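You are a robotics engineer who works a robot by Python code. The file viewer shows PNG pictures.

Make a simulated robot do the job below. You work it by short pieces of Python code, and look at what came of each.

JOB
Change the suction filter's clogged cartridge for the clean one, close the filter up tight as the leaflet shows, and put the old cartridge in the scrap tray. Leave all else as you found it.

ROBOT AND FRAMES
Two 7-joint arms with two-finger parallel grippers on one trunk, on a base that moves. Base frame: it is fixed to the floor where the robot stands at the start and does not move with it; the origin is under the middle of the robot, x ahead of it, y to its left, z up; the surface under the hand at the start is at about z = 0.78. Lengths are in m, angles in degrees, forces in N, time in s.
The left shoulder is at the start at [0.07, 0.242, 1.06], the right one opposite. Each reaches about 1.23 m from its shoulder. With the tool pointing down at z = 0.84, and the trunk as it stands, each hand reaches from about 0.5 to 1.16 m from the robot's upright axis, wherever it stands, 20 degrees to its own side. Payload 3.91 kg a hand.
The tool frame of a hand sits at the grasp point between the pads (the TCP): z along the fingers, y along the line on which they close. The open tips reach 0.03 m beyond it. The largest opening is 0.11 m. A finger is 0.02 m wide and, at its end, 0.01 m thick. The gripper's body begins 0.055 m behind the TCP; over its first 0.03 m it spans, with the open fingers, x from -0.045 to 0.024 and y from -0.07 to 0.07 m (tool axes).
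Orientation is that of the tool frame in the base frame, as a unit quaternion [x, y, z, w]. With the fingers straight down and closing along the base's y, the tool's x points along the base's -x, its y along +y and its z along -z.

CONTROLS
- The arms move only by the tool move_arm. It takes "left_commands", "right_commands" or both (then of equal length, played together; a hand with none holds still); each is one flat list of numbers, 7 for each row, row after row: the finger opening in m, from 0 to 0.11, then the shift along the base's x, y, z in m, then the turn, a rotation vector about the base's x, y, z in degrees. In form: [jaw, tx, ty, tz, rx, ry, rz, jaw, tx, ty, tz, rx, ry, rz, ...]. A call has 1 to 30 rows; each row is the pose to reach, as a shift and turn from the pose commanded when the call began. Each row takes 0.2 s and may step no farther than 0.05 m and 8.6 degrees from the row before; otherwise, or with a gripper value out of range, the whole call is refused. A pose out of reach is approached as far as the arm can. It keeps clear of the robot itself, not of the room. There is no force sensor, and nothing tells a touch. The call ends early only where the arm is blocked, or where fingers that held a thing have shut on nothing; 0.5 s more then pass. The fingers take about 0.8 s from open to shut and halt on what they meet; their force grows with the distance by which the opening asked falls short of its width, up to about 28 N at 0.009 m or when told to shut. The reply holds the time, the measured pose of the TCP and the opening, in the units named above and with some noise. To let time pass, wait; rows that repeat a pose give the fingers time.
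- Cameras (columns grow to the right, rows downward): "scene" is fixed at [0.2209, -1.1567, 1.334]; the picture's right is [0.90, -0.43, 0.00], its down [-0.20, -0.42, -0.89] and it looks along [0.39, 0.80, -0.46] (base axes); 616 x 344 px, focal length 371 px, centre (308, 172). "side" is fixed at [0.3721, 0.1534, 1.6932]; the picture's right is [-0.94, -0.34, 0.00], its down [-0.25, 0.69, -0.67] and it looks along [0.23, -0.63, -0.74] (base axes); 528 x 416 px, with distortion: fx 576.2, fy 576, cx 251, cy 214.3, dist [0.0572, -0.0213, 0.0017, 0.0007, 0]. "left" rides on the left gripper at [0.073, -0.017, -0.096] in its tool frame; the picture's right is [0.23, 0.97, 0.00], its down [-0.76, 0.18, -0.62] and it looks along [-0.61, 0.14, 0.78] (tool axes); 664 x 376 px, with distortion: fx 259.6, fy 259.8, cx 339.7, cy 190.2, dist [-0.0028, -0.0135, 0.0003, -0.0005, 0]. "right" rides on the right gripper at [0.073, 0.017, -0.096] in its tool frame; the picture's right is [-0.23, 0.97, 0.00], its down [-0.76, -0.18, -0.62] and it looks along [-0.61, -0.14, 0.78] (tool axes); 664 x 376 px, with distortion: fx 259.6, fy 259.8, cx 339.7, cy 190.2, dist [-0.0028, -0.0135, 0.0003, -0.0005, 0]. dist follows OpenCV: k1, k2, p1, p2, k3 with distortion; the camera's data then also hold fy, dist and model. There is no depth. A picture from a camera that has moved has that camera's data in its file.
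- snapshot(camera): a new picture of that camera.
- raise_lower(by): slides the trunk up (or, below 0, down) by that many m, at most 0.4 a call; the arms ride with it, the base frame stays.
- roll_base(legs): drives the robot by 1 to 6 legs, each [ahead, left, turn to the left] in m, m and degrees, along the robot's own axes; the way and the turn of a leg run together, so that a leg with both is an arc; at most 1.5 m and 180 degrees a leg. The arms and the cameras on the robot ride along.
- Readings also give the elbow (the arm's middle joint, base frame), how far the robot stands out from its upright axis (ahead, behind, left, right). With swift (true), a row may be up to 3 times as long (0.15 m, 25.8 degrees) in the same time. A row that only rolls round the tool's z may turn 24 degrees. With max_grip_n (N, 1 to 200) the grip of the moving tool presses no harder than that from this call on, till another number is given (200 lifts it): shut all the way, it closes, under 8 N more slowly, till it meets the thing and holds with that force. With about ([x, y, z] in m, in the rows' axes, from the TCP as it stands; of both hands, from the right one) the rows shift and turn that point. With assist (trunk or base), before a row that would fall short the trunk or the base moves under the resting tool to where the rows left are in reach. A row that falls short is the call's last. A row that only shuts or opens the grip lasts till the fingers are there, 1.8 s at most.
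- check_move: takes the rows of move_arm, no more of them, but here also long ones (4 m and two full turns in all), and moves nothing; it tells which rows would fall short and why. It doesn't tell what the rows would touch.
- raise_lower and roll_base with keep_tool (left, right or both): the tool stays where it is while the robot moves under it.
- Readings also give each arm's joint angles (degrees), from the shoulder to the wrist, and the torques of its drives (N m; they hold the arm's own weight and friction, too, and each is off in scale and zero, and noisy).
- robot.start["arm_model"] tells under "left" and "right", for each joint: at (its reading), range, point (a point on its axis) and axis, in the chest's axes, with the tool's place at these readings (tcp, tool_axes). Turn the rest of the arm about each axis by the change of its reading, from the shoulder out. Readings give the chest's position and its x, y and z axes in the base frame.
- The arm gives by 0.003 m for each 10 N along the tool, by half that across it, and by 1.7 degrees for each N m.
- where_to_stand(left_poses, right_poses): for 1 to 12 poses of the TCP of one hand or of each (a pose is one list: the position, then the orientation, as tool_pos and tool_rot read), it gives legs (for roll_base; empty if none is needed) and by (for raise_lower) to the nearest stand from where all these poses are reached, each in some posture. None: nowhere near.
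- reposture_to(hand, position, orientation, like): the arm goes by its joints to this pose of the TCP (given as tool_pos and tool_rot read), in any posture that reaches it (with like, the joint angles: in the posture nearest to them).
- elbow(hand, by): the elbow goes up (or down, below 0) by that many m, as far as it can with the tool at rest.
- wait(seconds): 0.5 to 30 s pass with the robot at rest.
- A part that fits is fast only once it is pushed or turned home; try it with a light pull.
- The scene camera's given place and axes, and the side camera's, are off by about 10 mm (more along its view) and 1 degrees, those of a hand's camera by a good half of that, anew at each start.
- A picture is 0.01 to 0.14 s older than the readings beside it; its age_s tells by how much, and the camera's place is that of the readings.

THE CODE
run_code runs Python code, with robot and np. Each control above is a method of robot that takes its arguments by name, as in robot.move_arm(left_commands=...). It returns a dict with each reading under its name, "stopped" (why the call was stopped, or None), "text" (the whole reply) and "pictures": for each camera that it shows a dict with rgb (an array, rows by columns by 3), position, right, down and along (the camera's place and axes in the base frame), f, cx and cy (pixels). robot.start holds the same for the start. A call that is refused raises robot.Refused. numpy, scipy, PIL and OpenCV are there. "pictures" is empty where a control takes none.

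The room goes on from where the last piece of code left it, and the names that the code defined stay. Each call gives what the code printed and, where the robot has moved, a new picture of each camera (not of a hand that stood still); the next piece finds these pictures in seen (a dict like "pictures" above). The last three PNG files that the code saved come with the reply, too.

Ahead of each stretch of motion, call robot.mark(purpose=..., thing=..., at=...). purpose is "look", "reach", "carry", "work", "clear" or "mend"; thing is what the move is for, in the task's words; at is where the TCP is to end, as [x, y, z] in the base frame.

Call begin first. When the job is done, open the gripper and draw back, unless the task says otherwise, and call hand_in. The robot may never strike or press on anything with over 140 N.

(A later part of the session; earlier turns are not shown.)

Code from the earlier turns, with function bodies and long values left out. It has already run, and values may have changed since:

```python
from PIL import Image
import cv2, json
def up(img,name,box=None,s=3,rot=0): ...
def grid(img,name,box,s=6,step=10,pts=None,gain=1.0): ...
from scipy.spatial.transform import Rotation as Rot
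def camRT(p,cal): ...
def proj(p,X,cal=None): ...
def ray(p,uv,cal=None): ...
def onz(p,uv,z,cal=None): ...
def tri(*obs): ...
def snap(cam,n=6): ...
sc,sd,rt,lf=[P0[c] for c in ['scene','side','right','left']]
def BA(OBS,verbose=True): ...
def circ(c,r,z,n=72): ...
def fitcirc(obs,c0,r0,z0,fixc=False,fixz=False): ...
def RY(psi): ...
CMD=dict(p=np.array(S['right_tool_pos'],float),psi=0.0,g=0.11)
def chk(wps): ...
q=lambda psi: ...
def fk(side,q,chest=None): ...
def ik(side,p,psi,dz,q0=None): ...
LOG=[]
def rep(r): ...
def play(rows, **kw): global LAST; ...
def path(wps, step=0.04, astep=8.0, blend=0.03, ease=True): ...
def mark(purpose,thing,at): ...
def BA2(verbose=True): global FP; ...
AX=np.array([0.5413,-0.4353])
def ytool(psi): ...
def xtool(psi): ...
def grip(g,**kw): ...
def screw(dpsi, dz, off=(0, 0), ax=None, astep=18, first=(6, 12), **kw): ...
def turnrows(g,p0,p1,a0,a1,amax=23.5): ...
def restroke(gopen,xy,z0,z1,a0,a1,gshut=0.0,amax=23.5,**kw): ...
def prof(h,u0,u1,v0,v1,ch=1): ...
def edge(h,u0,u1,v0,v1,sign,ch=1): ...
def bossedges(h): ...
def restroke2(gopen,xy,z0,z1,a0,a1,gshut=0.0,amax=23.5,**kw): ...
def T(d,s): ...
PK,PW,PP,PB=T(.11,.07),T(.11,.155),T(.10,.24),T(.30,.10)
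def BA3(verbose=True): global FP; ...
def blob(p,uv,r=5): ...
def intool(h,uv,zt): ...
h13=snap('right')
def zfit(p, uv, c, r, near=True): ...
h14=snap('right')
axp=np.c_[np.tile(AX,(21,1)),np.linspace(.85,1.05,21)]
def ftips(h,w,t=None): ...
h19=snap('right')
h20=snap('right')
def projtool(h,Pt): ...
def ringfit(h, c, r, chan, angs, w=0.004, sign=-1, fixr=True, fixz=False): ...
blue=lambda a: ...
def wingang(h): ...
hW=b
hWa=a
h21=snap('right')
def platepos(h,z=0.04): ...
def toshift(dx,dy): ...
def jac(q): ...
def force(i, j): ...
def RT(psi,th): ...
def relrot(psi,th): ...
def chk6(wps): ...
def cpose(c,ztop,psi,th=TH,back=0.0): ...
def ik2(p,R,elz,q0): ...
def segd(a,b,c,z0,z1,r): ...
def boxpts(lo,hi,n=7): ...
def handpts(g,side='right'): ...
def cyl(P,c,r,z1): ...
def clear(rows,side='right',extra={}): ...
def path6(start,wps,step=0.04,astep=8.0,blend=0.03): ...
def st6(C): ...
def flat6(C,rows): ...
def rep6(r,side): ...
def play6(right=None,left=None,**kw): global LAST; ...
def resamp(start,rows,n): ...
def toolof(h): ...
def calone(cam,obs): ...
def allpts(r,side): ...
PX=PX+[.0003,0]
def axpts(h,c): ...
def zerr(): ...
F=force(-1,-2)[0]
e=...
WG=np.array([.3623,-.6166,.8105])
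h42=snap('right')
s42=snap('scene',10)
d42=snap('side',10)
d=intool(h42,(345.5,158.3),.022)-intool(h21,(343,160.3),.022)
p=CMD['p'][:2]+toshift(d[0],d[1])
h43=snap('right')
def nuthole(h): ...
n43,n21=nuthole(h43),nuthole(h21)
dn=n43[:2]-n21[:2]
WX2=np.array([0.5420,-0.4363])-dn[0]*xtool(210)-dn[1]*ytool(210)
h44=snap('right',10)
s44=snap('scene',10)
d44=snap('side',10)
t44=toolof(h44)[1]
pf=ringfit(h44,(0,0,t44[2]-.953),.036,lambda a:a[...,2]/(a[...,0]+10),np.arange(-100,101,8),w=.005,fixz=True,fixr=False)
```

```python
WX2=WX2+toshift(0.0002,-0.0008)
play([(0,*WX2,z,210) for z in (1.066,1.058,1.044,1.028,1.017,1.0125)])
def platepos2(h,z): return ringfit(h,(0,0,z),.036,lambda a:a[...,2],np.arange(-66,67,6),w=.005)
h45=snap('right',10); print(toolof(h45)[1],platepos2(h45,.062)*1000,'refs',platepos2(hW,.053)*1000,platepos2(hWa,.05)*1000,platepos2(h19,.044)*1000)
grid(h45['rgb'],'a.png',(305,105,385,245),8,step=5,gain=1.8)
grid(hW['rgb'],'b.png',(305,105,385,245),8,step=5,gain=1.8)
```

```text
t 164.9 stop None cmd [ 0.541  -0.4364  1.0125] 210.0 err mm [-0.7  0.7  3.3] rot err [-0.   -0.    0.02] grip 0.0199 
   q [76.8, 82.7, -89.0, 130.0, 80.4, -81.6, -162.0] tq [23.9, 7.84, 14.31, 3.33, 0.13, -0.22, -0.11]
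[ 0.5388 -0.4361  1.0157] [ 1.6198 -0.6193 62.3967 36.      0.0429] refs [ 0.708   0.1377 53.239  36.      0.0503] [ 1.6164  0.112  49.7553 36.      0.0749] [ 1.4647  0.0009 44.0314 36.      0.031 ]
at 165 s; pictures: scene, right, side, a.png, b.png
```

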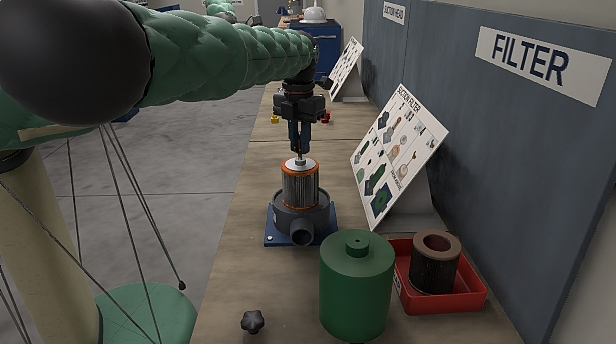

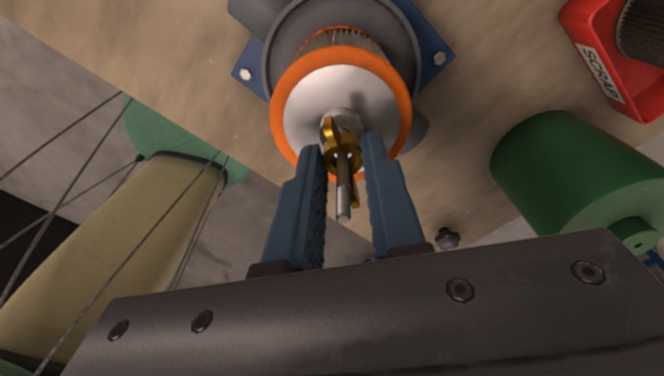

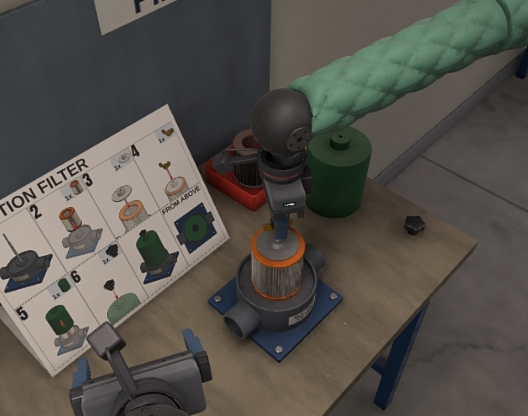

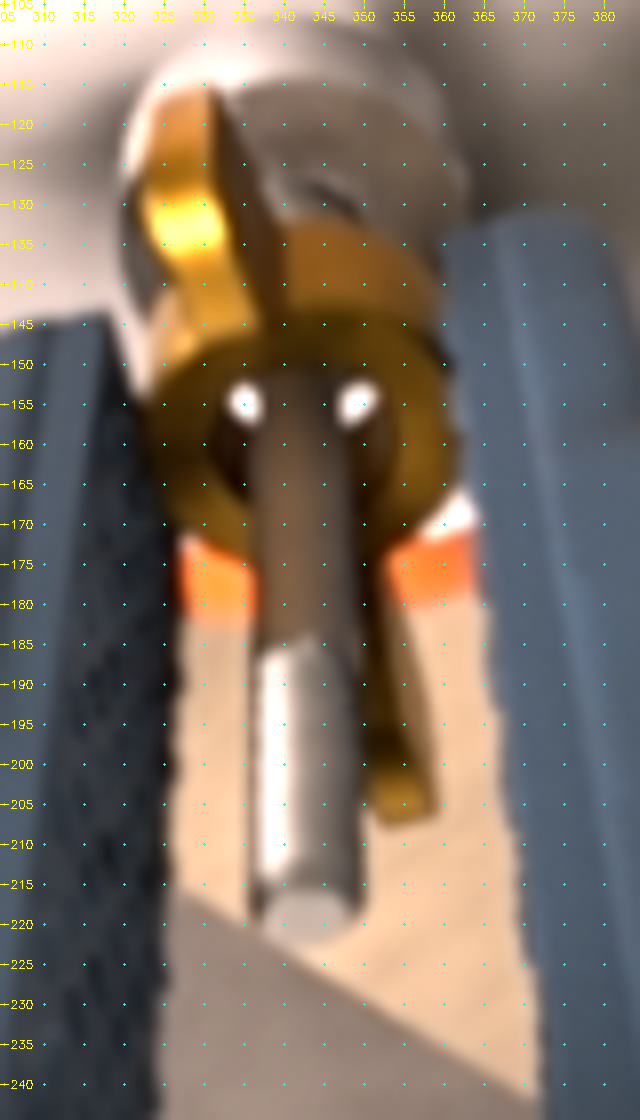

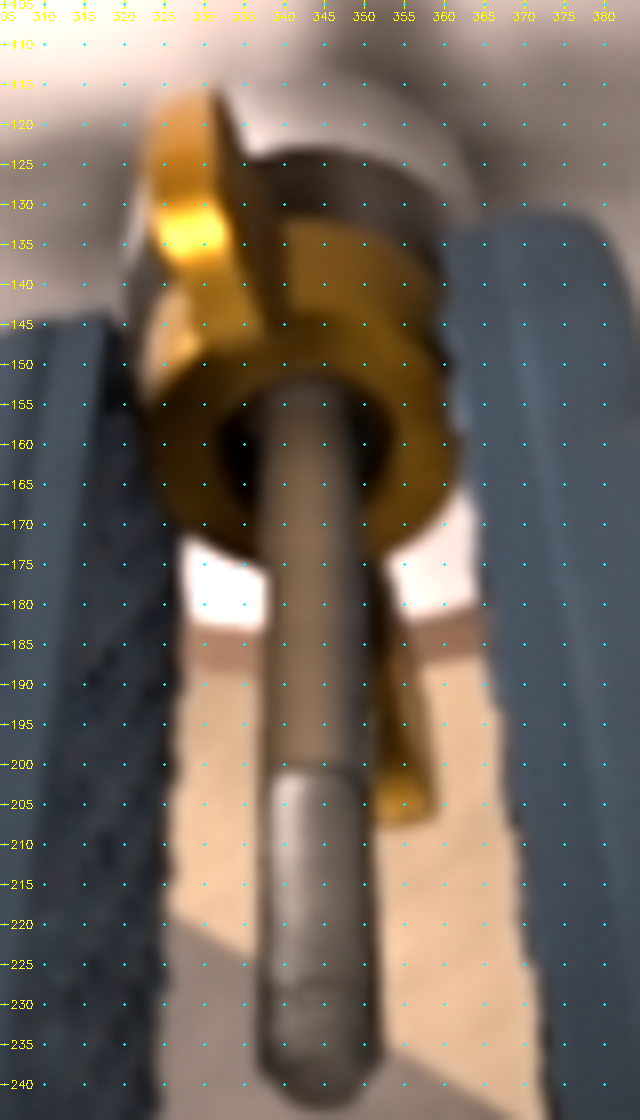

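```python
WX2=WX2+toshift(0.0,-0.0004)
play([(0,*WX2,z,210) for z in (1.009,1.004,1.0005,0.9983)])
h46=snap('right'); p46=platepos2(h46,.05); print(p46*1000,force(-1,-2))
if p46[2]<0.0525:
    mark('work','wing nut: screw down tight',(*AX,0.997))
    screw(-324,-0.0014,off=(0.0004,0),astep=22,first=(8,14))
    h47=snap('right'); print(platepos2(h47,.049)*1000,force(-1,-3),wingang(h47))
    grid(h47['rgb'],'b.png',(270,60,420,270),4,gain=1.3)
grid(h46['rgb'],'a.png',(270,60,420,270),4,gain=1.3)
```

```text
t 165.8 stop None cmd [ 0.5408 -0.436   0.9983] 210.0 err mm [-1.9  0.6  4.3] rot err [0.08 0.14 0.13] grip 0.0199 
   q [75.7, 82.3, -89.5, 129.6, 79.5, -80.7, -161.9] tq [23.14, 8.35, 14.4, 1.51, -0.08, 0.09, 0.08]
[ 2.1198 -0.0365 50.419  36.      0.0442] (array([ 2.5, -0.4, -2.3]), array([-0.42,  0.85,  0.39, -0.63,  0.19,  0.06,  0.19]))
t 169.3 stop None cmd [ 0.5406 -0.4359  0.9969] -114.0 err mm [-0.4  0.9  4.6] rot err [-0.13 -0.22  0.49] grip 0.0198 
   q [71.9, 82.4, -85.5, 129.8, 78.9, -81.0, 161.9] tq [19.68, 9.8, 11.76, 4.04, 0.73, -0.66, -0.04]
[ 1.8803  0.2064 48.5174 36.      0.0545] (array([-3.8, -0.3, -4.5]), array([-0.96,  1.4 ,  0.55, -0.09,  0.08,  0.09,  0.07])) -1.1893275047610328
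at 169 s; pictures: scene, right, side, b.png, a.png
```

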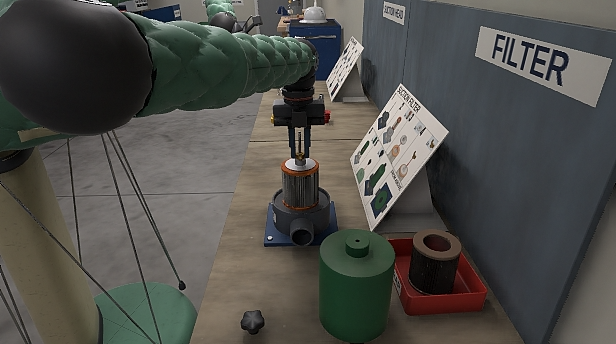

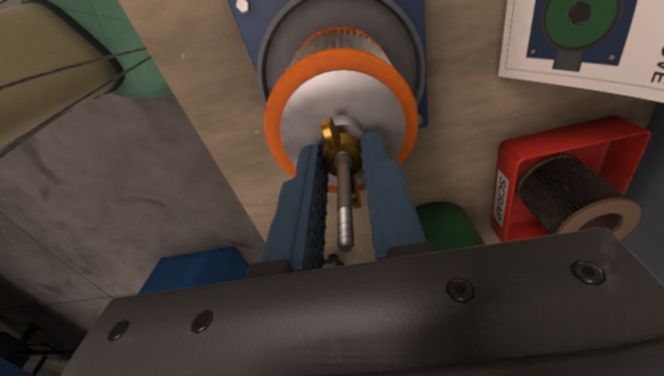

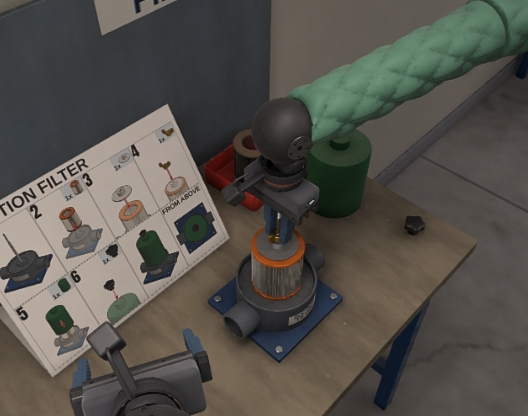

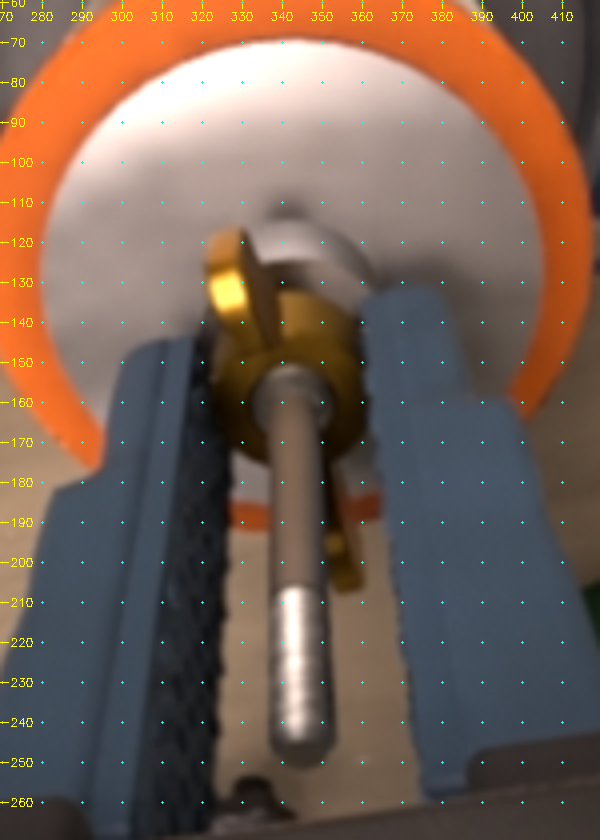

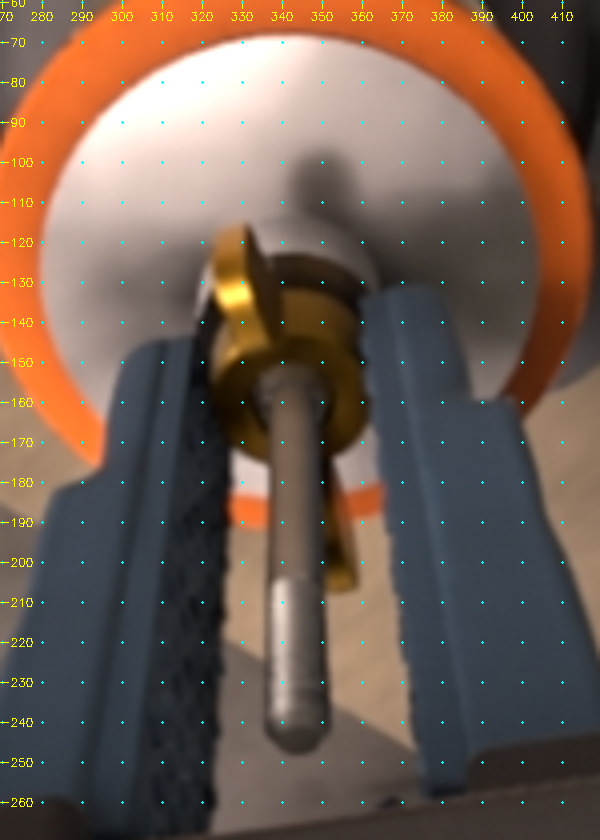

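```python
WX=np.array([0.5406,-0.4362]); z0=0.9976; wa=wingang(h47)
for i in range(3):
    a0=CMD['psi']-wa+180
    a,b=restroke2(0.058,WX,z0,z0-0.001,a0,-114)
    pa,pb=platepos2(a,.047)*1000,platepos2(b,.047)*1000; wa=wingang(b); z0-=0.00075
    print('>>',pa[:3],pb[:3],wingang(a),wa)
    if abs(wa)>10: break
grid(h19['rgb'],'a.png',(305,105,385,270),7,step=5,gain=1.4)
grid(b['rgb'],'b.png',(305,105,385,270),7,step=5,gain=1.4)
s_=snap('scene',10); grid(s_['rgb'],'c.png',(275,125,325,180),16,step=5,gain=1.2)
```

```text
t 172.9 stop None cmd [ 0.5406 -0.4362  0.9976] 67.2 err mm [-1.5  1.3  2.8] rot err [ 0.16 -0.03  0.22] grip 0.0198 
   q [73.9, 82.5, -87.5, 129.7, 79.3, -80.7, -19.3] tq [23.69, 9.14, 13.88, 4.48, 0.49, -0.36, 0.12]
[ 0.5405 -0.4353  1.0011]
t 175.1 stop None cmd [ 0.5406 -0.4362  0.9966] -114.0 err mm [0.9 2.4 2.3] rot err [ 0.44 -0.26 -0.08] grip 0.0198 
   q [74.7, 82.5, -88.4, 129.7, 79.4, -80.2, 162.1] tq [20.16, 12.1, 11.32, 3.13, 0.1, -2.26, -0.04]
[ 0.5407 -0.4375  0.9994]
>> [-0.8328 -0.1384 47.6735] [-0.0839  0.2622 47.6199] -2.14160547207693 -1.6262954659003794
t 178.4 stop None cmd [ 0.5406 -0.4362  0.9968] 67.6 err mm [-0.8  0.6  3.7] rot err [ 0.1  -0.35  0.1 ] grip 0.0199 
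   q [75.3, 82.5, -89.0, 129.9, 79.1, -80.4, -19.5] tq [22.2, 8.19, 13.51, 4.74, 0.85, -0.54, 0.0]
[ 0.5403 -0.4341  0.9994]
t 180.5 stop None cmd [ 0.5406 -0.4362  0.9958] -114.0 err mm [0.1 2.2 3.9] rot err [-0.12  0.19 -0.24] grip 0.0199 
   q [73.4, 82.1, -87.1, 129.6, 79.1, -81.1, 162.5] tq [20.52, 10.34, 12.02, 4.02, 0.75, -0.89, -0.06]
[ 0.5405 -0.4358  0.9996]
>> [-0.3972 -0.0456 47.5827] [ 0.4674  0.3062 47.2691] -0.4170146845556469 0.7269608090746745
t 183.8 stop None cmd [ 0.5406 -0.4362  0.9961] 65.3 err mm [-1.2  1.5  2.4] rot err [ 0.22 -0.13  0.07] grip 0.0199 
   q [75.3, 82.3, -89.2, 129.6, 79.2, -80.3, -17.2] tq [23.47, 7.19, 13.57, 2.75, 0.63, -0.12, 0.05]
[ 0.5409 -0.4352  0.9992]
t 185.8 stop None cmd [ 0.5406 -0.4362  0.9951] -114.0 err mm [0.3 3.5 2.7] rot err [-0.06  0.1  -0.08] grip 0.0199 
   q [72.1, 82.2, -85.9, 129.6, 78.8, -81.0, 162.4] tq [21.05, 11.25, 12.82, 3.87, 0.69, -0.76, 0.16]
[ 0.5404 -0.4352  0.9979]
>> [ 0.0712 -0.1076 46.1276] [ 1.0082  0.2516 45.8209] -1.5045539245678181 0.04263819831726887
at 186 s; pictures: scene, side, a.png, b.png, c.png
```

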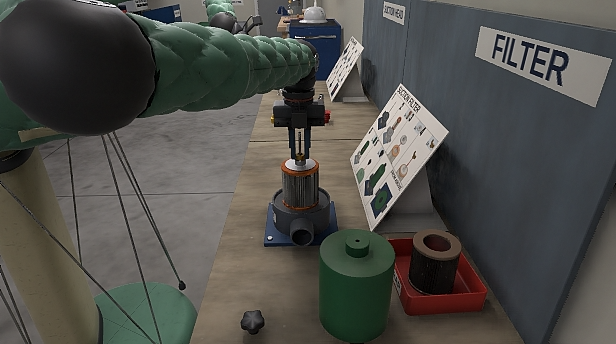

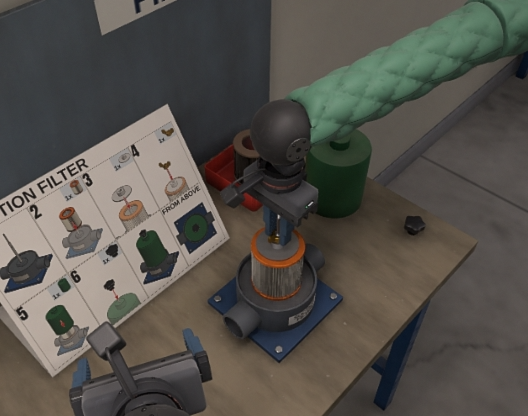

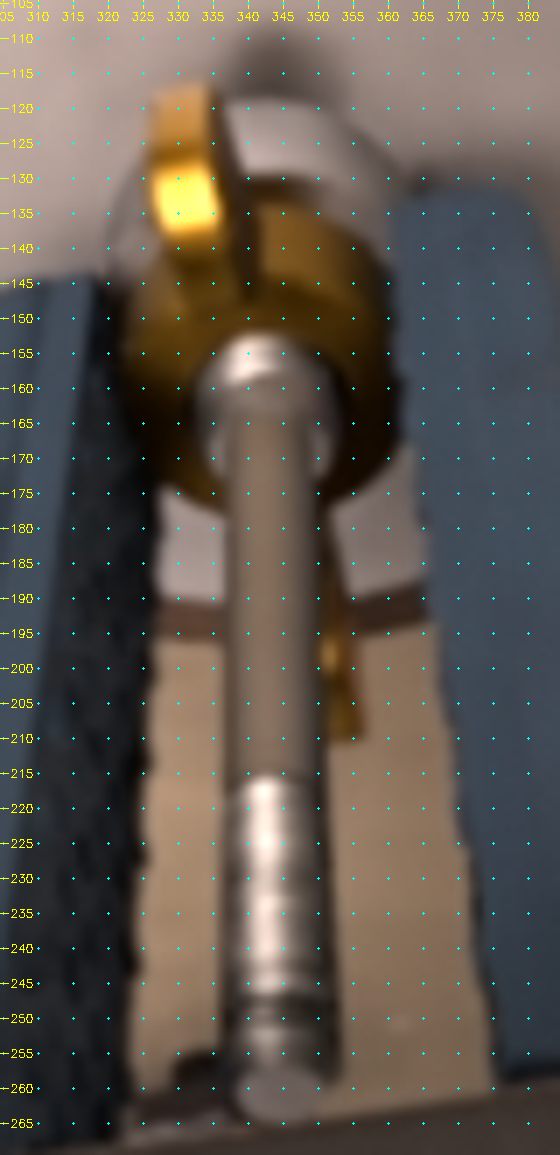

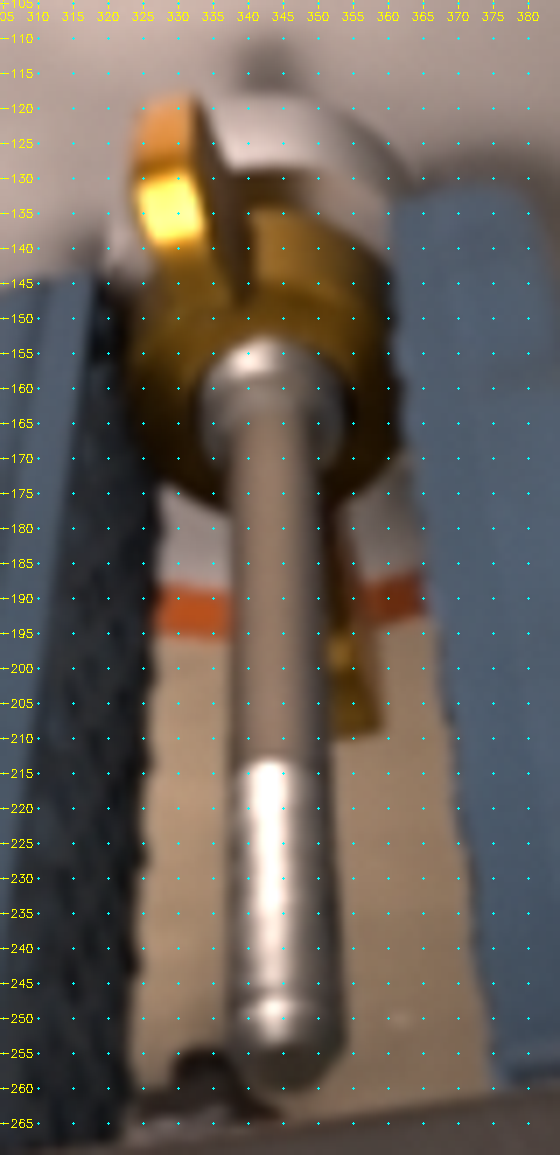

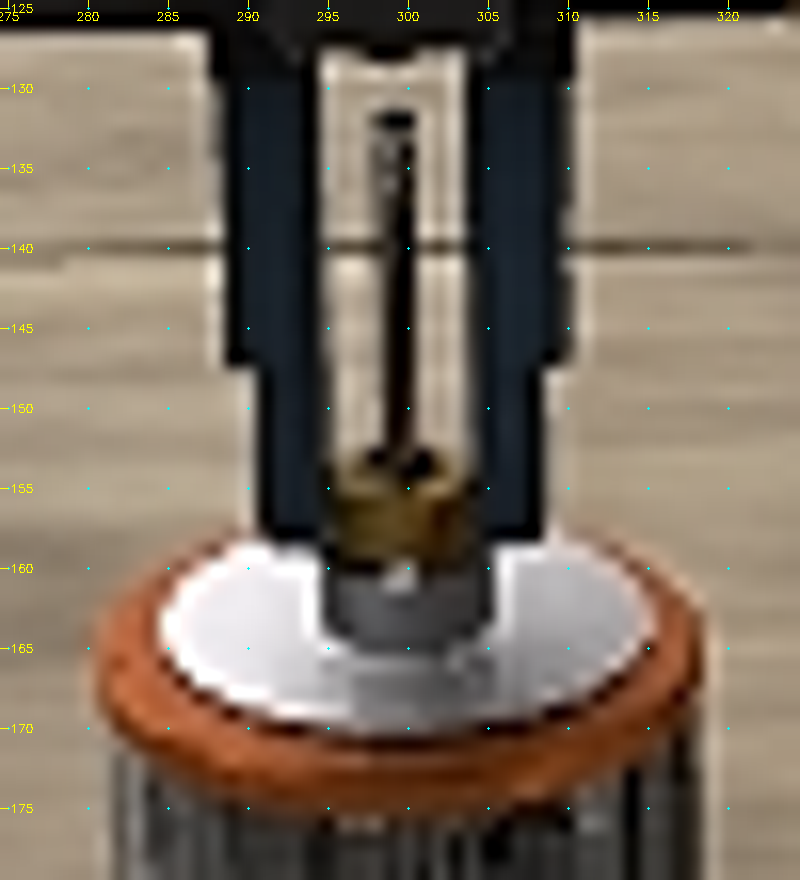

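```python
WX=np.array([0.5406,-0.4358])
a,b=restroke2(0.058,WX,0.9950,0.9941,66,-114)
pb=platepos2(b,.046)*1000; wa=wingang(b); print('>>',pb[:3],wingang(a),wa)
grid(b['rgb'],'b.png',(305,105,385,270),7,step=5,gain=1.4)
```

```text
t 189.4 stop None cmd [ 0.5406 -0.4358  0.995 ] 66.0 err mm [-0.2  0.7  3. ] rot err [ 0.35 -0.32 -0.24] grip 0.0199 
   q [75.8, 82.4, -90.0, 129.7, 78.8, -79.9, -17.5] tq [23.47, 9.49, 13.91, 3.44, 0.36, -0.99, 0.02]
[ 0.5404 -0.435   0.9969]
t 191.5 stop None cmd [ 0.5406 -0.4358  0.9941] -114.0 err mm [0.1 0.7 3.2] rot err [-0.16  0.03 -0.24] grip 0.0199 
   q [72.6, 82.2, -86.7, 129.6, 78.7, -80.8, 162.7] tq [22.01, 10.46, 14.05, 4.5, 0.76, -1.01, -0.26]
[ 0.5407 -0.435   0.9965]
>> [ 1.0897  0.1911 44.1099] -1.552892867439778 -1.0957471995120707
at 191 s; pictures: scene, side, b.png
```

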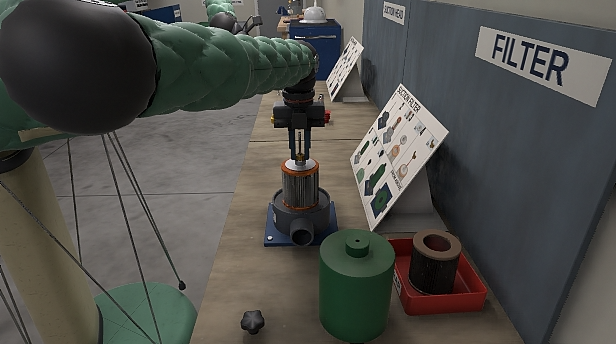

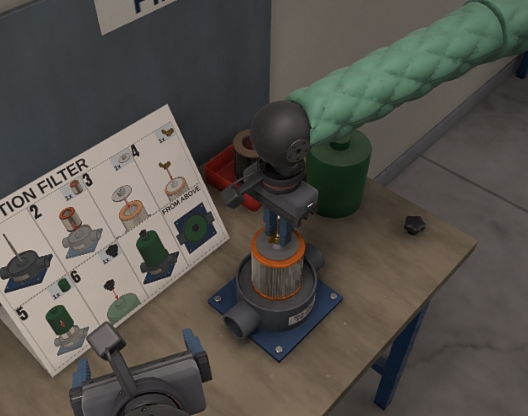

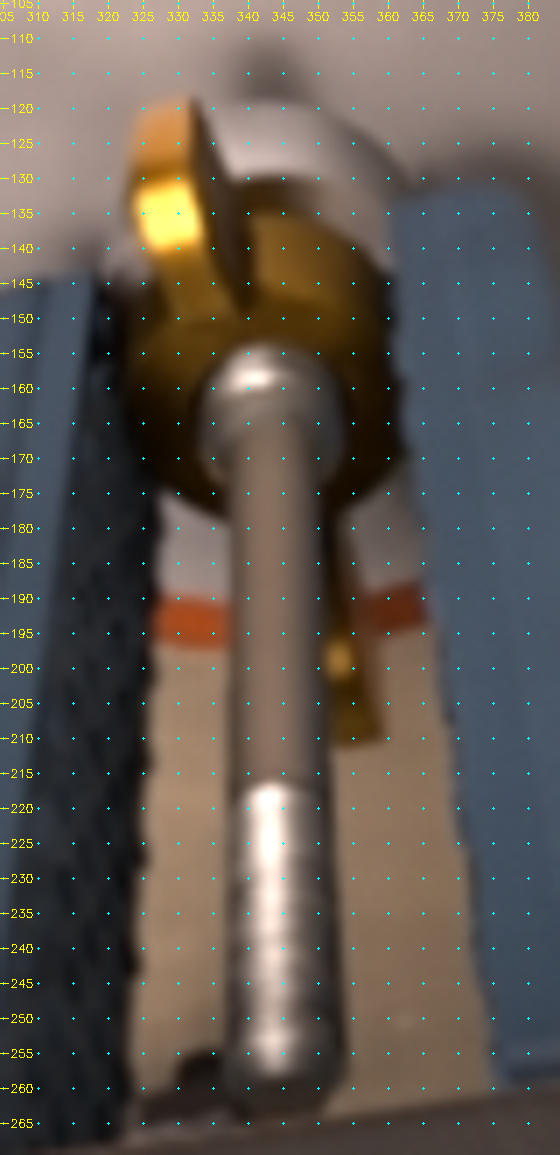

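```python
play([(0.058,*CMD['p'],CMD['psi'])]+turnrows(0.058,CMD['p'],(*WX,.9942),-114,67)+[(0,*WX,.9942,67)])
h=snap('right',4); w0=wingang(h); print('wing',w0,'nut at',67-w0)
for i in range(7):
    ps=CMD['psi']; r=play([(0,*CMD['p'],ps-10),(0,*(CMD['p']-[0,0,.00008]),ps-20)])
    h=snap('right',4); w=wingang(h); print('   wing',round(w,1),'nut at',round(CMD['psi']+LOG[-1][3][2]-w,1))
    if abs(w-w0)>7 or abs(r['right_joint torques'][6])>0.6: break
grid(h['rgb'],'b.png',(305,105,385,270),7,step=5,gain=1.4)
```

```text
t 195.0 stop None cmd [ 0.5406 -0.4358  0.9942] 67.0 err mm [0.2 0.9 2.9] rot err [0.25 0.03 0.16] grip 0.0199 
   q [76.2, 82.3, -90.5, 129.6, 79.2, -79.9, -19.0] tq [23.05, 9.14, 13.91, 4.37, 0.45, -0.8, -0.08]
wing -0.39468806437922405 nut at 67.39468806437922
t 195.8 stop None cmd [ 0.5406 -0.4358  0.9941] 47.0 err mm [0.3 0.9 2.9] rot err [ 0.2  -0.16  0.03] grip 0.0199 
   q [75.1, 82.3, -89.3, 129.6, 79.0, -80.2, 1.2] tq [21.56, 10.11, 12.96, 4.28, 0.96, -0.96, -0.17]
   wing -0.8 nut at 47.8
t 196.5 stop None cmd [ 0.5406 -0.4358  0.994 ] 27.0 err mm [0.1 0.7 3. ] rot err [-0.2  -0.16  0.41] grip 0.0199 
   q [74.0, 82.2, -88.1, 129.8, 78.6, -80.5, 21.1] tq [22.09, 9.02, 12.84, 6.11, 1.3, -1.26, -0.15]
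   wing -2.3 nut at 29.8
t 197.2 stop None cmd [ 0.5406 -0.4358  0.994 ] 7.0 err mm [-2.   1.   1.9] rot err [-0.24  0.1  -0.  ] grip 0.0186 
   q [76.6, 82.2, -91.0, 129.7, 78.9, -80.2, 41.4] tq [23.73, 7.73, 14.57, 2.3, 0.18, 0.15, 0.17]
   wing -13.9 nut at 20.9
at 197 s; pictures: scene, right, side, b.png
```

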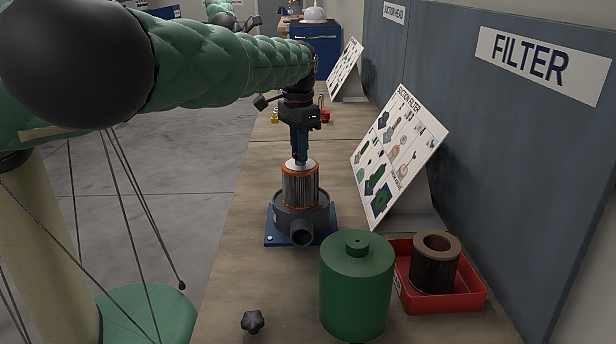

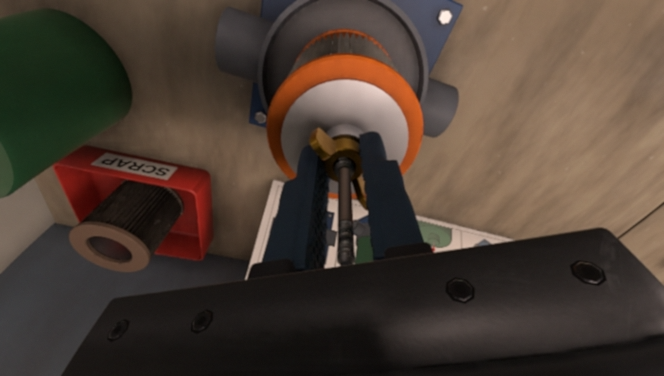

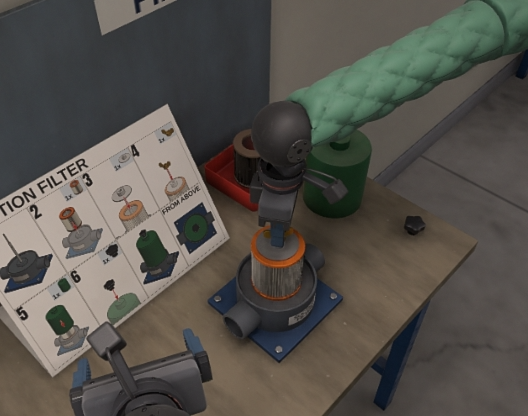

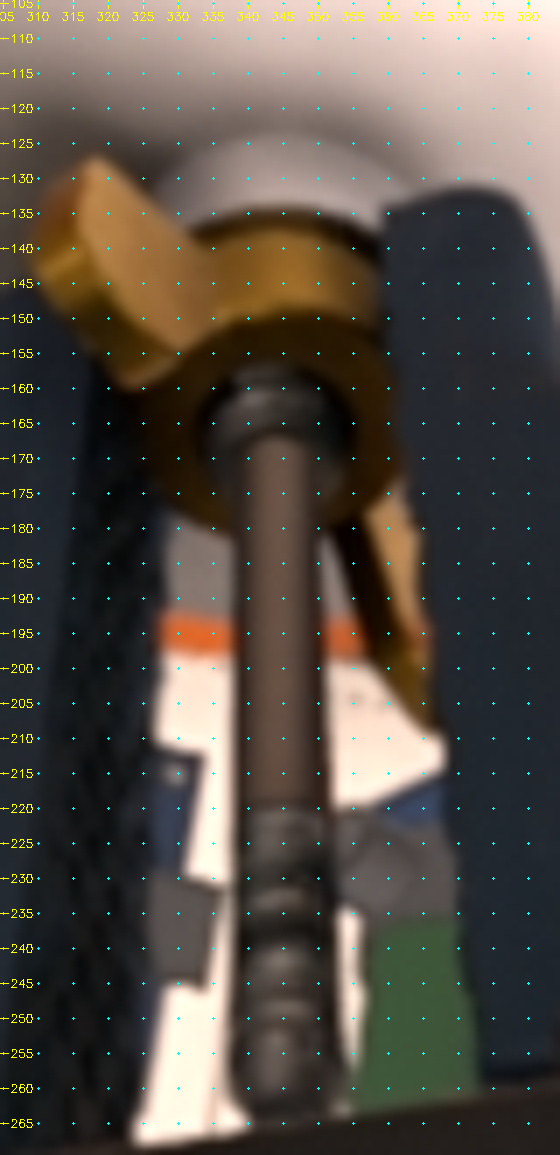

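```python
def wingang(h):
    a=h['rgb']; m=(a[...,2]<0.55*a[...,0])&(a[...,0]>35); m[:105]=0; m[165:]=0; m[:,:298]=0; m[:,380:]=0
    v,u=np.nonzero(m); Q=intool(h,np.c_[u,v],0.017); Q=Q[:,:2]; k=(np.linalg.norm(Q,axis=1)>0.020)&(Q[:,0]>0)
    return np.degrees(np.arctan2(Q[k,1].mean(),Q[k,0].mean()))
def yawerr(h):
    R_,_=toolof(h); return ((Rot.from_matrix(R_)*RY(CMD['psi']).inv()).as_rotvec(degrees=True)[2]+LOG[-1][3][2])/2
def sidewing():
    d=snap('side',6); return d
print(wingang(h),wingang(h19),wingang(h20)); DS=[snap('side',8)]
for i in range(3):
    ps=CMD['psi']; r=play([(0,*CMD['p'],ps-4),(0,*CMD['p'],ps-8)])
    h=snap('right',4); w=wingang(h); ye=yawerr(h); DS.append(snap('side',8)); print('   wing',round(w,1),'yawerr',round(ye,2),'nut at',round(CMD['psi']+ye-w,1))
    if abs(r['right_joint torques'][6])>0.7 or r['right_grip_width']>0.0205 or ye>1.3: break
grid(h['rgb'],'b.png',(295,105,385,270),7,step=5,gain=1.4)
```

```text
-20.145881287794627 0.4566128500352196 25.486813950145546
t 198.2 stop None cmd [ 0.5406 -0.4358  0.994 ] -1.0 err mm [-1.7  1.2  1.9] rot err [-0.34  0.23  0.2 ] grip 0.0185 
   q [76.1, 82.1, -90.5, 129.6, 78.9, -80.5, 49.3] tq [25.28, 7.12, 16.34, 2.21, 0.2, 0.31, 0.27]
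   wing -22.1 yawerr 0.21 nut at 21.3
t 199.0 stop None cmd [ 0.5406 -0.4358  0.994 ] -9.0 err mm [-1.6  1.5  1.8] rot err [0.04 0.46 0.62] grip 0.0186 
   q [75.7, 82.1, -90.0, 129.4, 79.3, -80.5, 56.7] tq [25.29, 10.2, 15.07, 0.39, -0.73, -0.13, 0.28]
   wing -23.5 yawerr 0.6 nut at 15.1
t 199.9 stop None cmd [ 0.5406 -0.4358  0.994 ] -17.0 err mm [-1.2  1.4  1.8] rot err [ 0.11 -0.02  0.45] grip 0.0192 
   q [75.2, 82.2, -89.4, 129.6, 79.0, -80.3, 64.8] tq [23.99, 9.8, 14.04, 1.81, 0.05, -0.76, 0.26]
   wing -26.9 yawerr 0.45 nut at 10.4
at 200 s; pictures: scene, right, side, b.png
```

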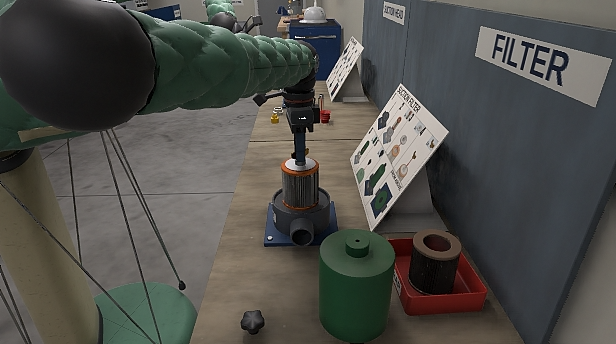

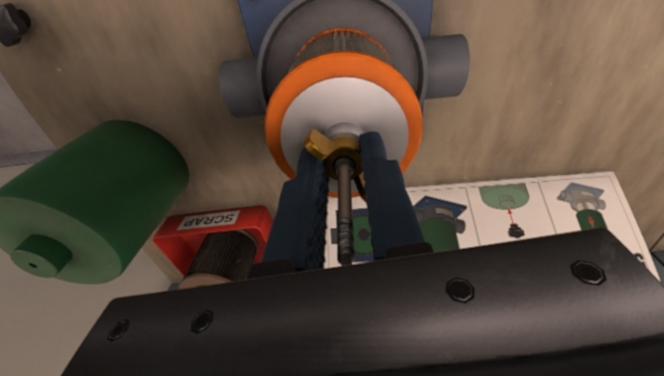

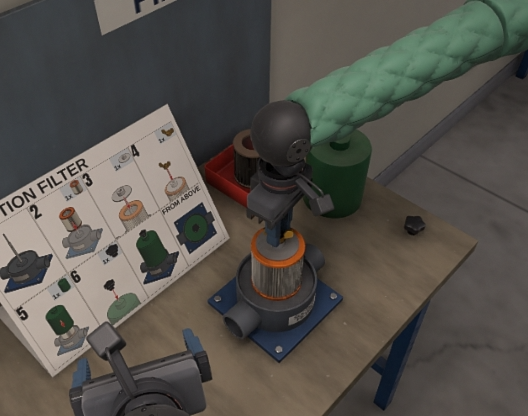

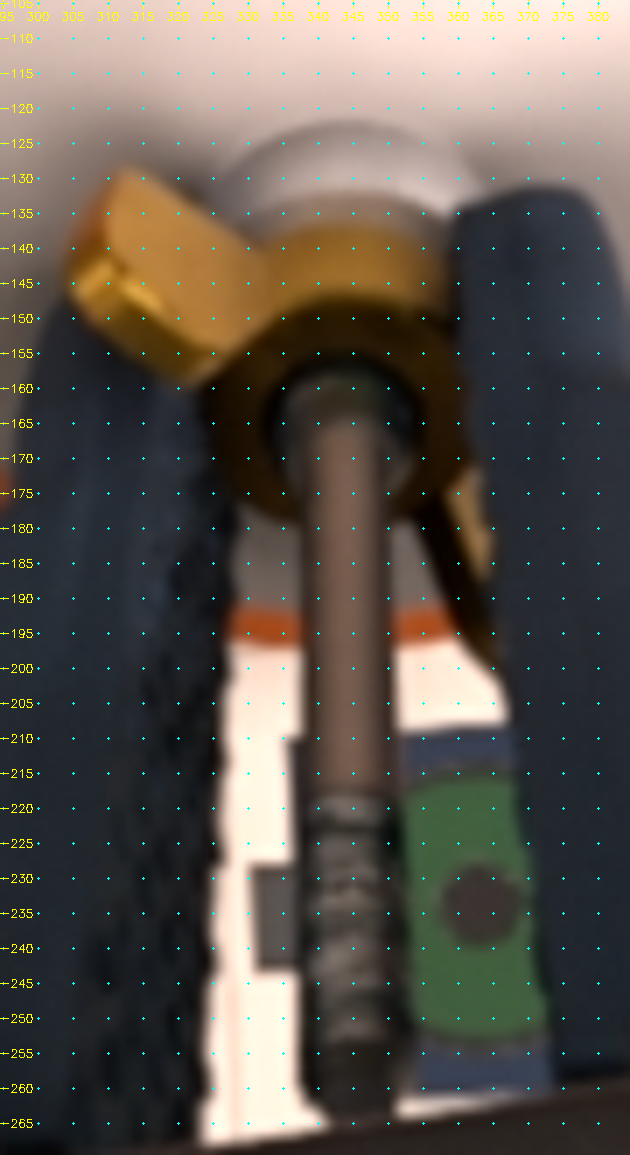

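```python
prev=10.4
for i in range(4):
    ps=CMD['psi']; r=play([(0,*CMD['p'],ps-4),(0,*CMD['p'],ps-8)])
    h=snap('right',4); w=wingang(h); ye=yawerr(h); DS.append(snap('side',8)); na=CMD['psi']+ye-w; print('   wing',round(w,1),'yawerr',round(ye,2),'nut at',round(na,1))
    if abs(r['right_joint torques'][6])>0.6 or r['right_grip_width']>0.022 or ye>1.2 or prev-na<2: break
    prev=na
grid(h['rgb'],'b.png',(285,105,385,270),7,step=5,gain=1.4)
Image.fromarray(np.hstack([cv2.resize(np.clip(d['rgb'][215:260,255:305]*1.5,0,255).astype(np.uint8),None,fx=5,fy=5,interpolation=cv2.INTER_CUBIC) for d in DS])).save('a.png')
```

```text
t 200.5 stop None cmd [ 0.5406 -0.4358  0.994 ] -25.0 err mm [-0.3  1.8  2.2] rot err [0.3  0.29 0.63] grip 0.0199 
   q [74.7, 82.3, -88.9, 129.4, 79.3, -80.2, 72.4] tq [24.47, 10.88, 14.25, 2.54, -0.08, -1.06, 0.39]
   wing -33.4 yawerr 0.6 nut at 9.0
at 201 s; pictures: scene, right, side, b.png, a.png
```

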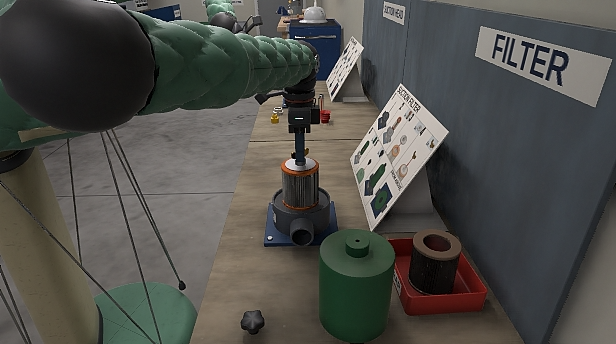

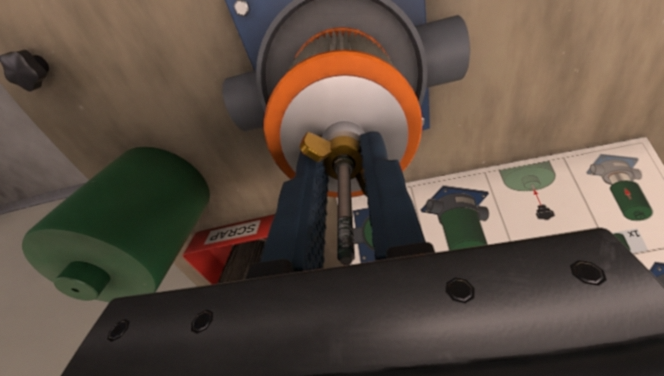

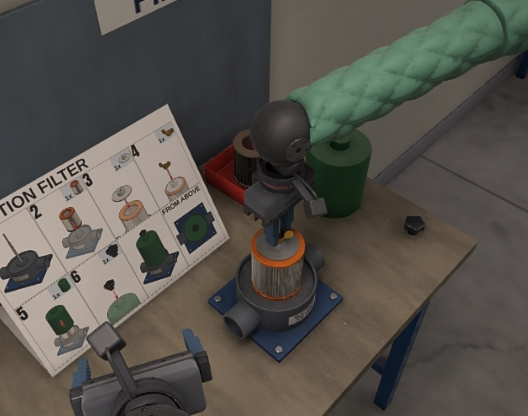

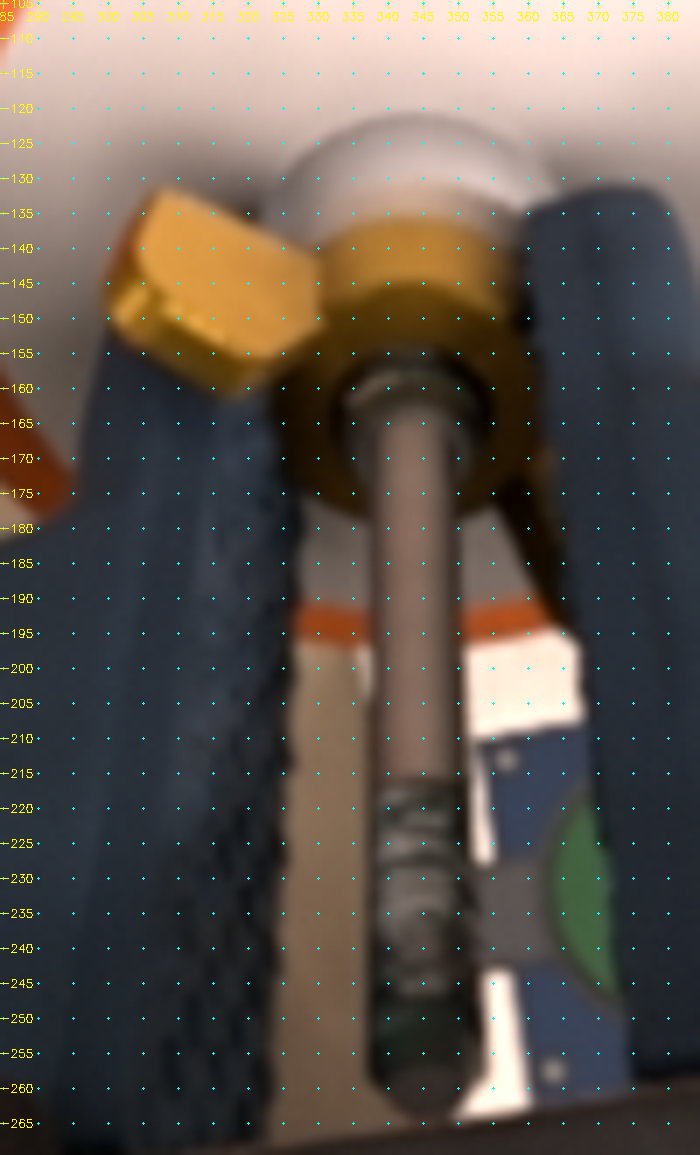

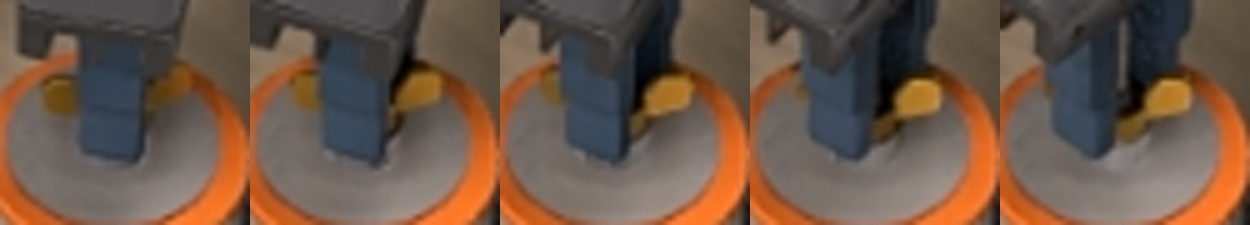

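```python
prev=na
for i in range(2):
    ps=CMD['psi']; r=play([(0,*CMD['p'],ps-4),(0,*CMD['p'],ps-8)])
    h=snap('right',4); w=wingang(h); ye=yawerr(h); DS.append(snap('side',8)); na=CMD['psi']+ye-w; print('   wing',round(w,1),'yawerr',round(ye,2),'nut at',round(na,1))
    if abs(r['right_joint torques'][6])>0.55 or r['right_grip_width']>0.0215 or ye>1.0: break
def sidew(d):
    a=d['rgb'][222:246,283:300]; m=np.clip((a[...,1]-a[...,2])/(a[...,0]+1)-0.3,0,None)*(a[...,1]>0.62*a[...,0]); yy,xx=np.mgrid[222:246,283:300]; return round((m*xx).sum()/m.sum(),2),round((m*yy).sum()/m.sum(),2)
print([tuple(map(float,sidew(d))) for d in DS])
grid(h['rgb'],'b.png',(285,105,385,270),7,step=5,gain=1.4)
Image.fromarray(np.hstack([cv2.resize(np.clip(d['rgb'][215:260,255:305]*1.5,0,255).astype(np.uint8),None,fx=6,fy=6,interpolation=cv2.INTER_CUBIC) for d in DS[3:]])).save('a.png')
```

```text
t 201.3 stop None cmd [ 0.5406 -0.4358  0.994 ] -33.0 err mm [-0.4  1.9  2.2] rot err [-0.03 -0.11  0.95] grip 0.0201 
   q [74.3, 82.2, -88.4, 129.6, 78.9, -80.4, 80.3] tq [20.92, 10.88, 12.97, 2.48, 0.63, -1.08, 0.77]
   wing -36.2 yawerr 0.93 nut at 4.1
[(287.57, 232.33), (287.89, 232.17), (287.52, 233.03), (287.15, 233.72), (287.51, 233.63), (287.18, 234.28)]
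at 201 s; pictures: scene, right, side, b.png, a.png
```

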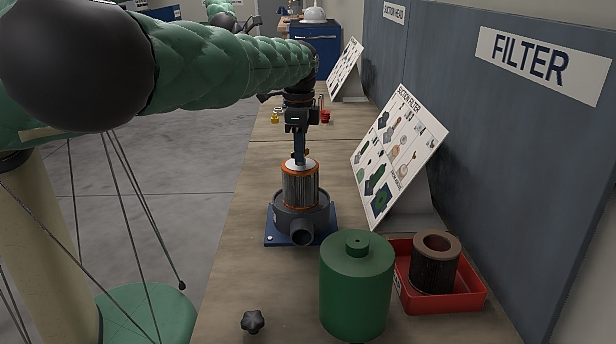

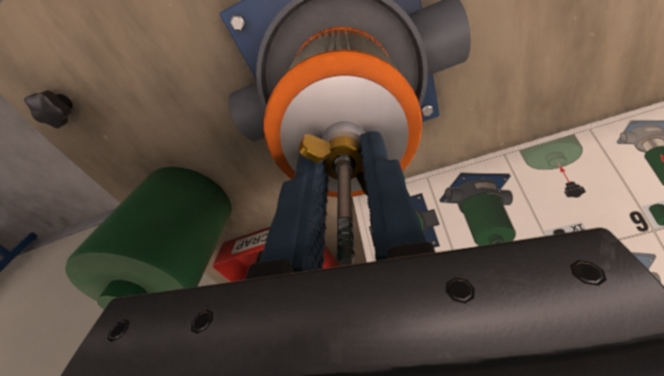

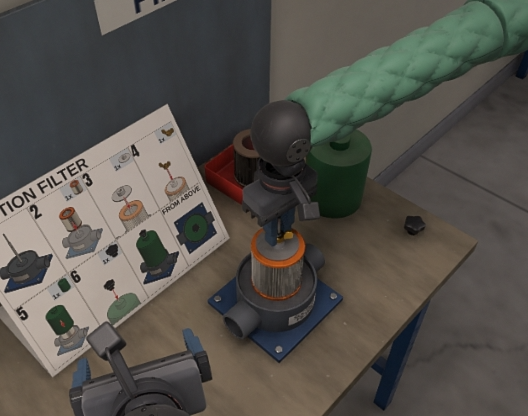

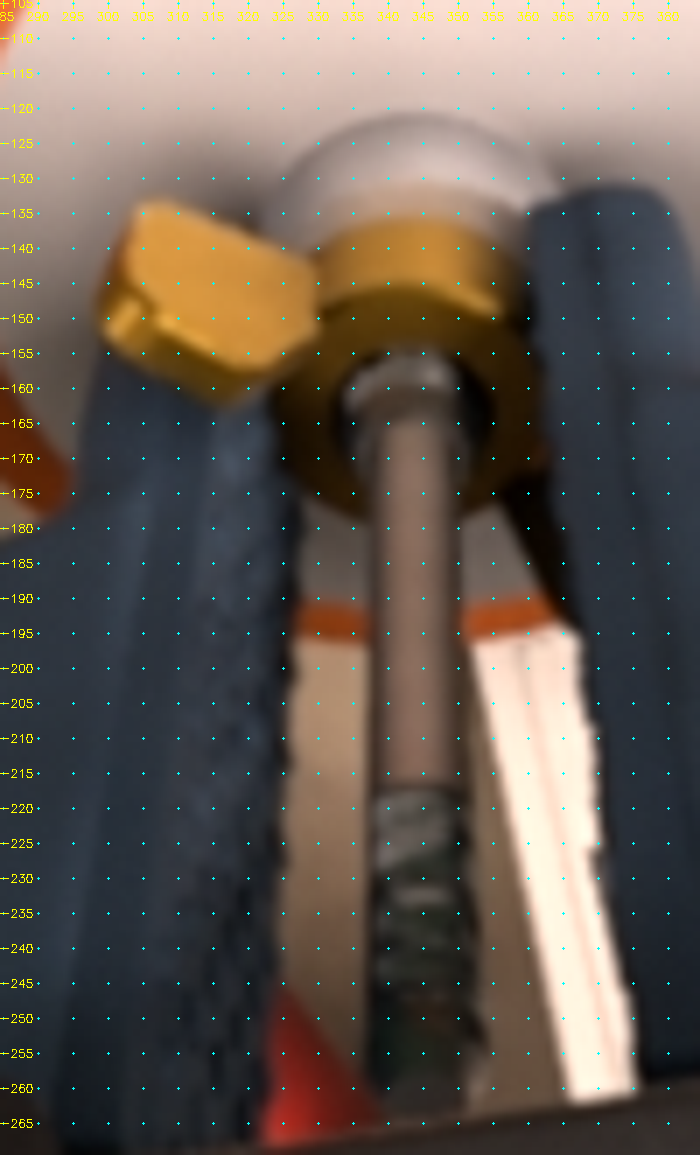

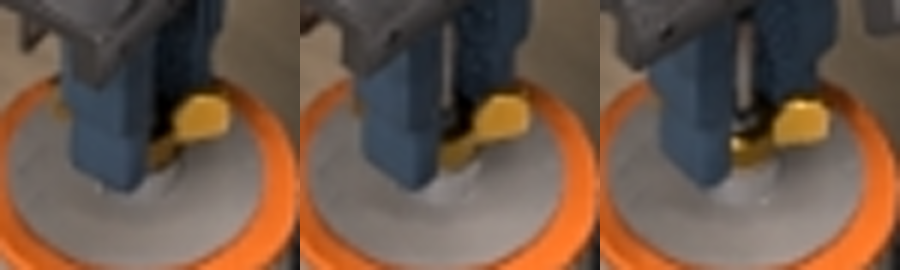

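```python
mark('clear','wing nut',(*WX,1.1))
grip(0.06); h=snap('right'); print('nut at',CMD['psi']-wingang(h))
BG=np.array([.5093,-.7424,.9605])
mark('reach','bowl',BG)
play(path([(0.06,*WX,1.125,-32),(0.06,*BG[:2],1.07,-21),(0.06,*BG[:2],.972,-20)],step=.045,blend=.045)+[(0.06,*BG,-20)])
h50=snap('right'); d50=snap('side',10); l50=snap('left',10); print(toolof(h50)[1])
def bowlhole(h): return ringfit(h,(0,0,.015),.0036,lambda a:a[...,1],np.arange(0,360,15),w=.003,sign=1,fixr=False,fixz=True)
def darkc(h):
    a=h['rgb'][158:188,328:360,1]; m=(a<0.4*np.median(a)); yy,xx=np.mgrid[158:188,328:360]; return np.array([xx[m].mean(),yy[m].mean()])
print(darkc(h50),darkc(h13),darkc(h14))
grid(h50['rgb'],'a.png',(270,110,420,240),5,gain=2)
grid(d50['rgb'],'b.png',(235,195,320,315),8,step=5,gain=1.5)
```

```text
t 202.0 stop None cmd [ 0.5406 -0.4358  0.994 ] -33.0 err mm [-0.7  1.7  1.8] rot err [ 0.14  0.08 -0.1 ] grip 0.0599 
   q [74.2, 82.2, -88.4, 129.5, 78.9, -80.3, 81.3] tq [23.58, 8.78, 13.2, 3.19, 0.15, -0.29, 0.14]
nut at 4.081231283506213
t 205.3 stop None cmd [ 0.5093 -0.7424  0.9605] -20.0 err mm [-1.4  0.5  2.9] rot err [-0.32  0.17 -0.04] grip 0.0599 
   q [74.9, 98.3, -93.4, 107.9, 85.9, -71.9, 30.2] tq [12.04, 10.55, 15.39, 0.5, 0.09, -0.32, 0.02]
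[ 0.5102 -0.7419  0.9643]
[346.9483 165.8017] [343.424 171.96 ] [343.2295 172.4262]
at 205 s; pictures: scene, right, side, a.png, b.png
```

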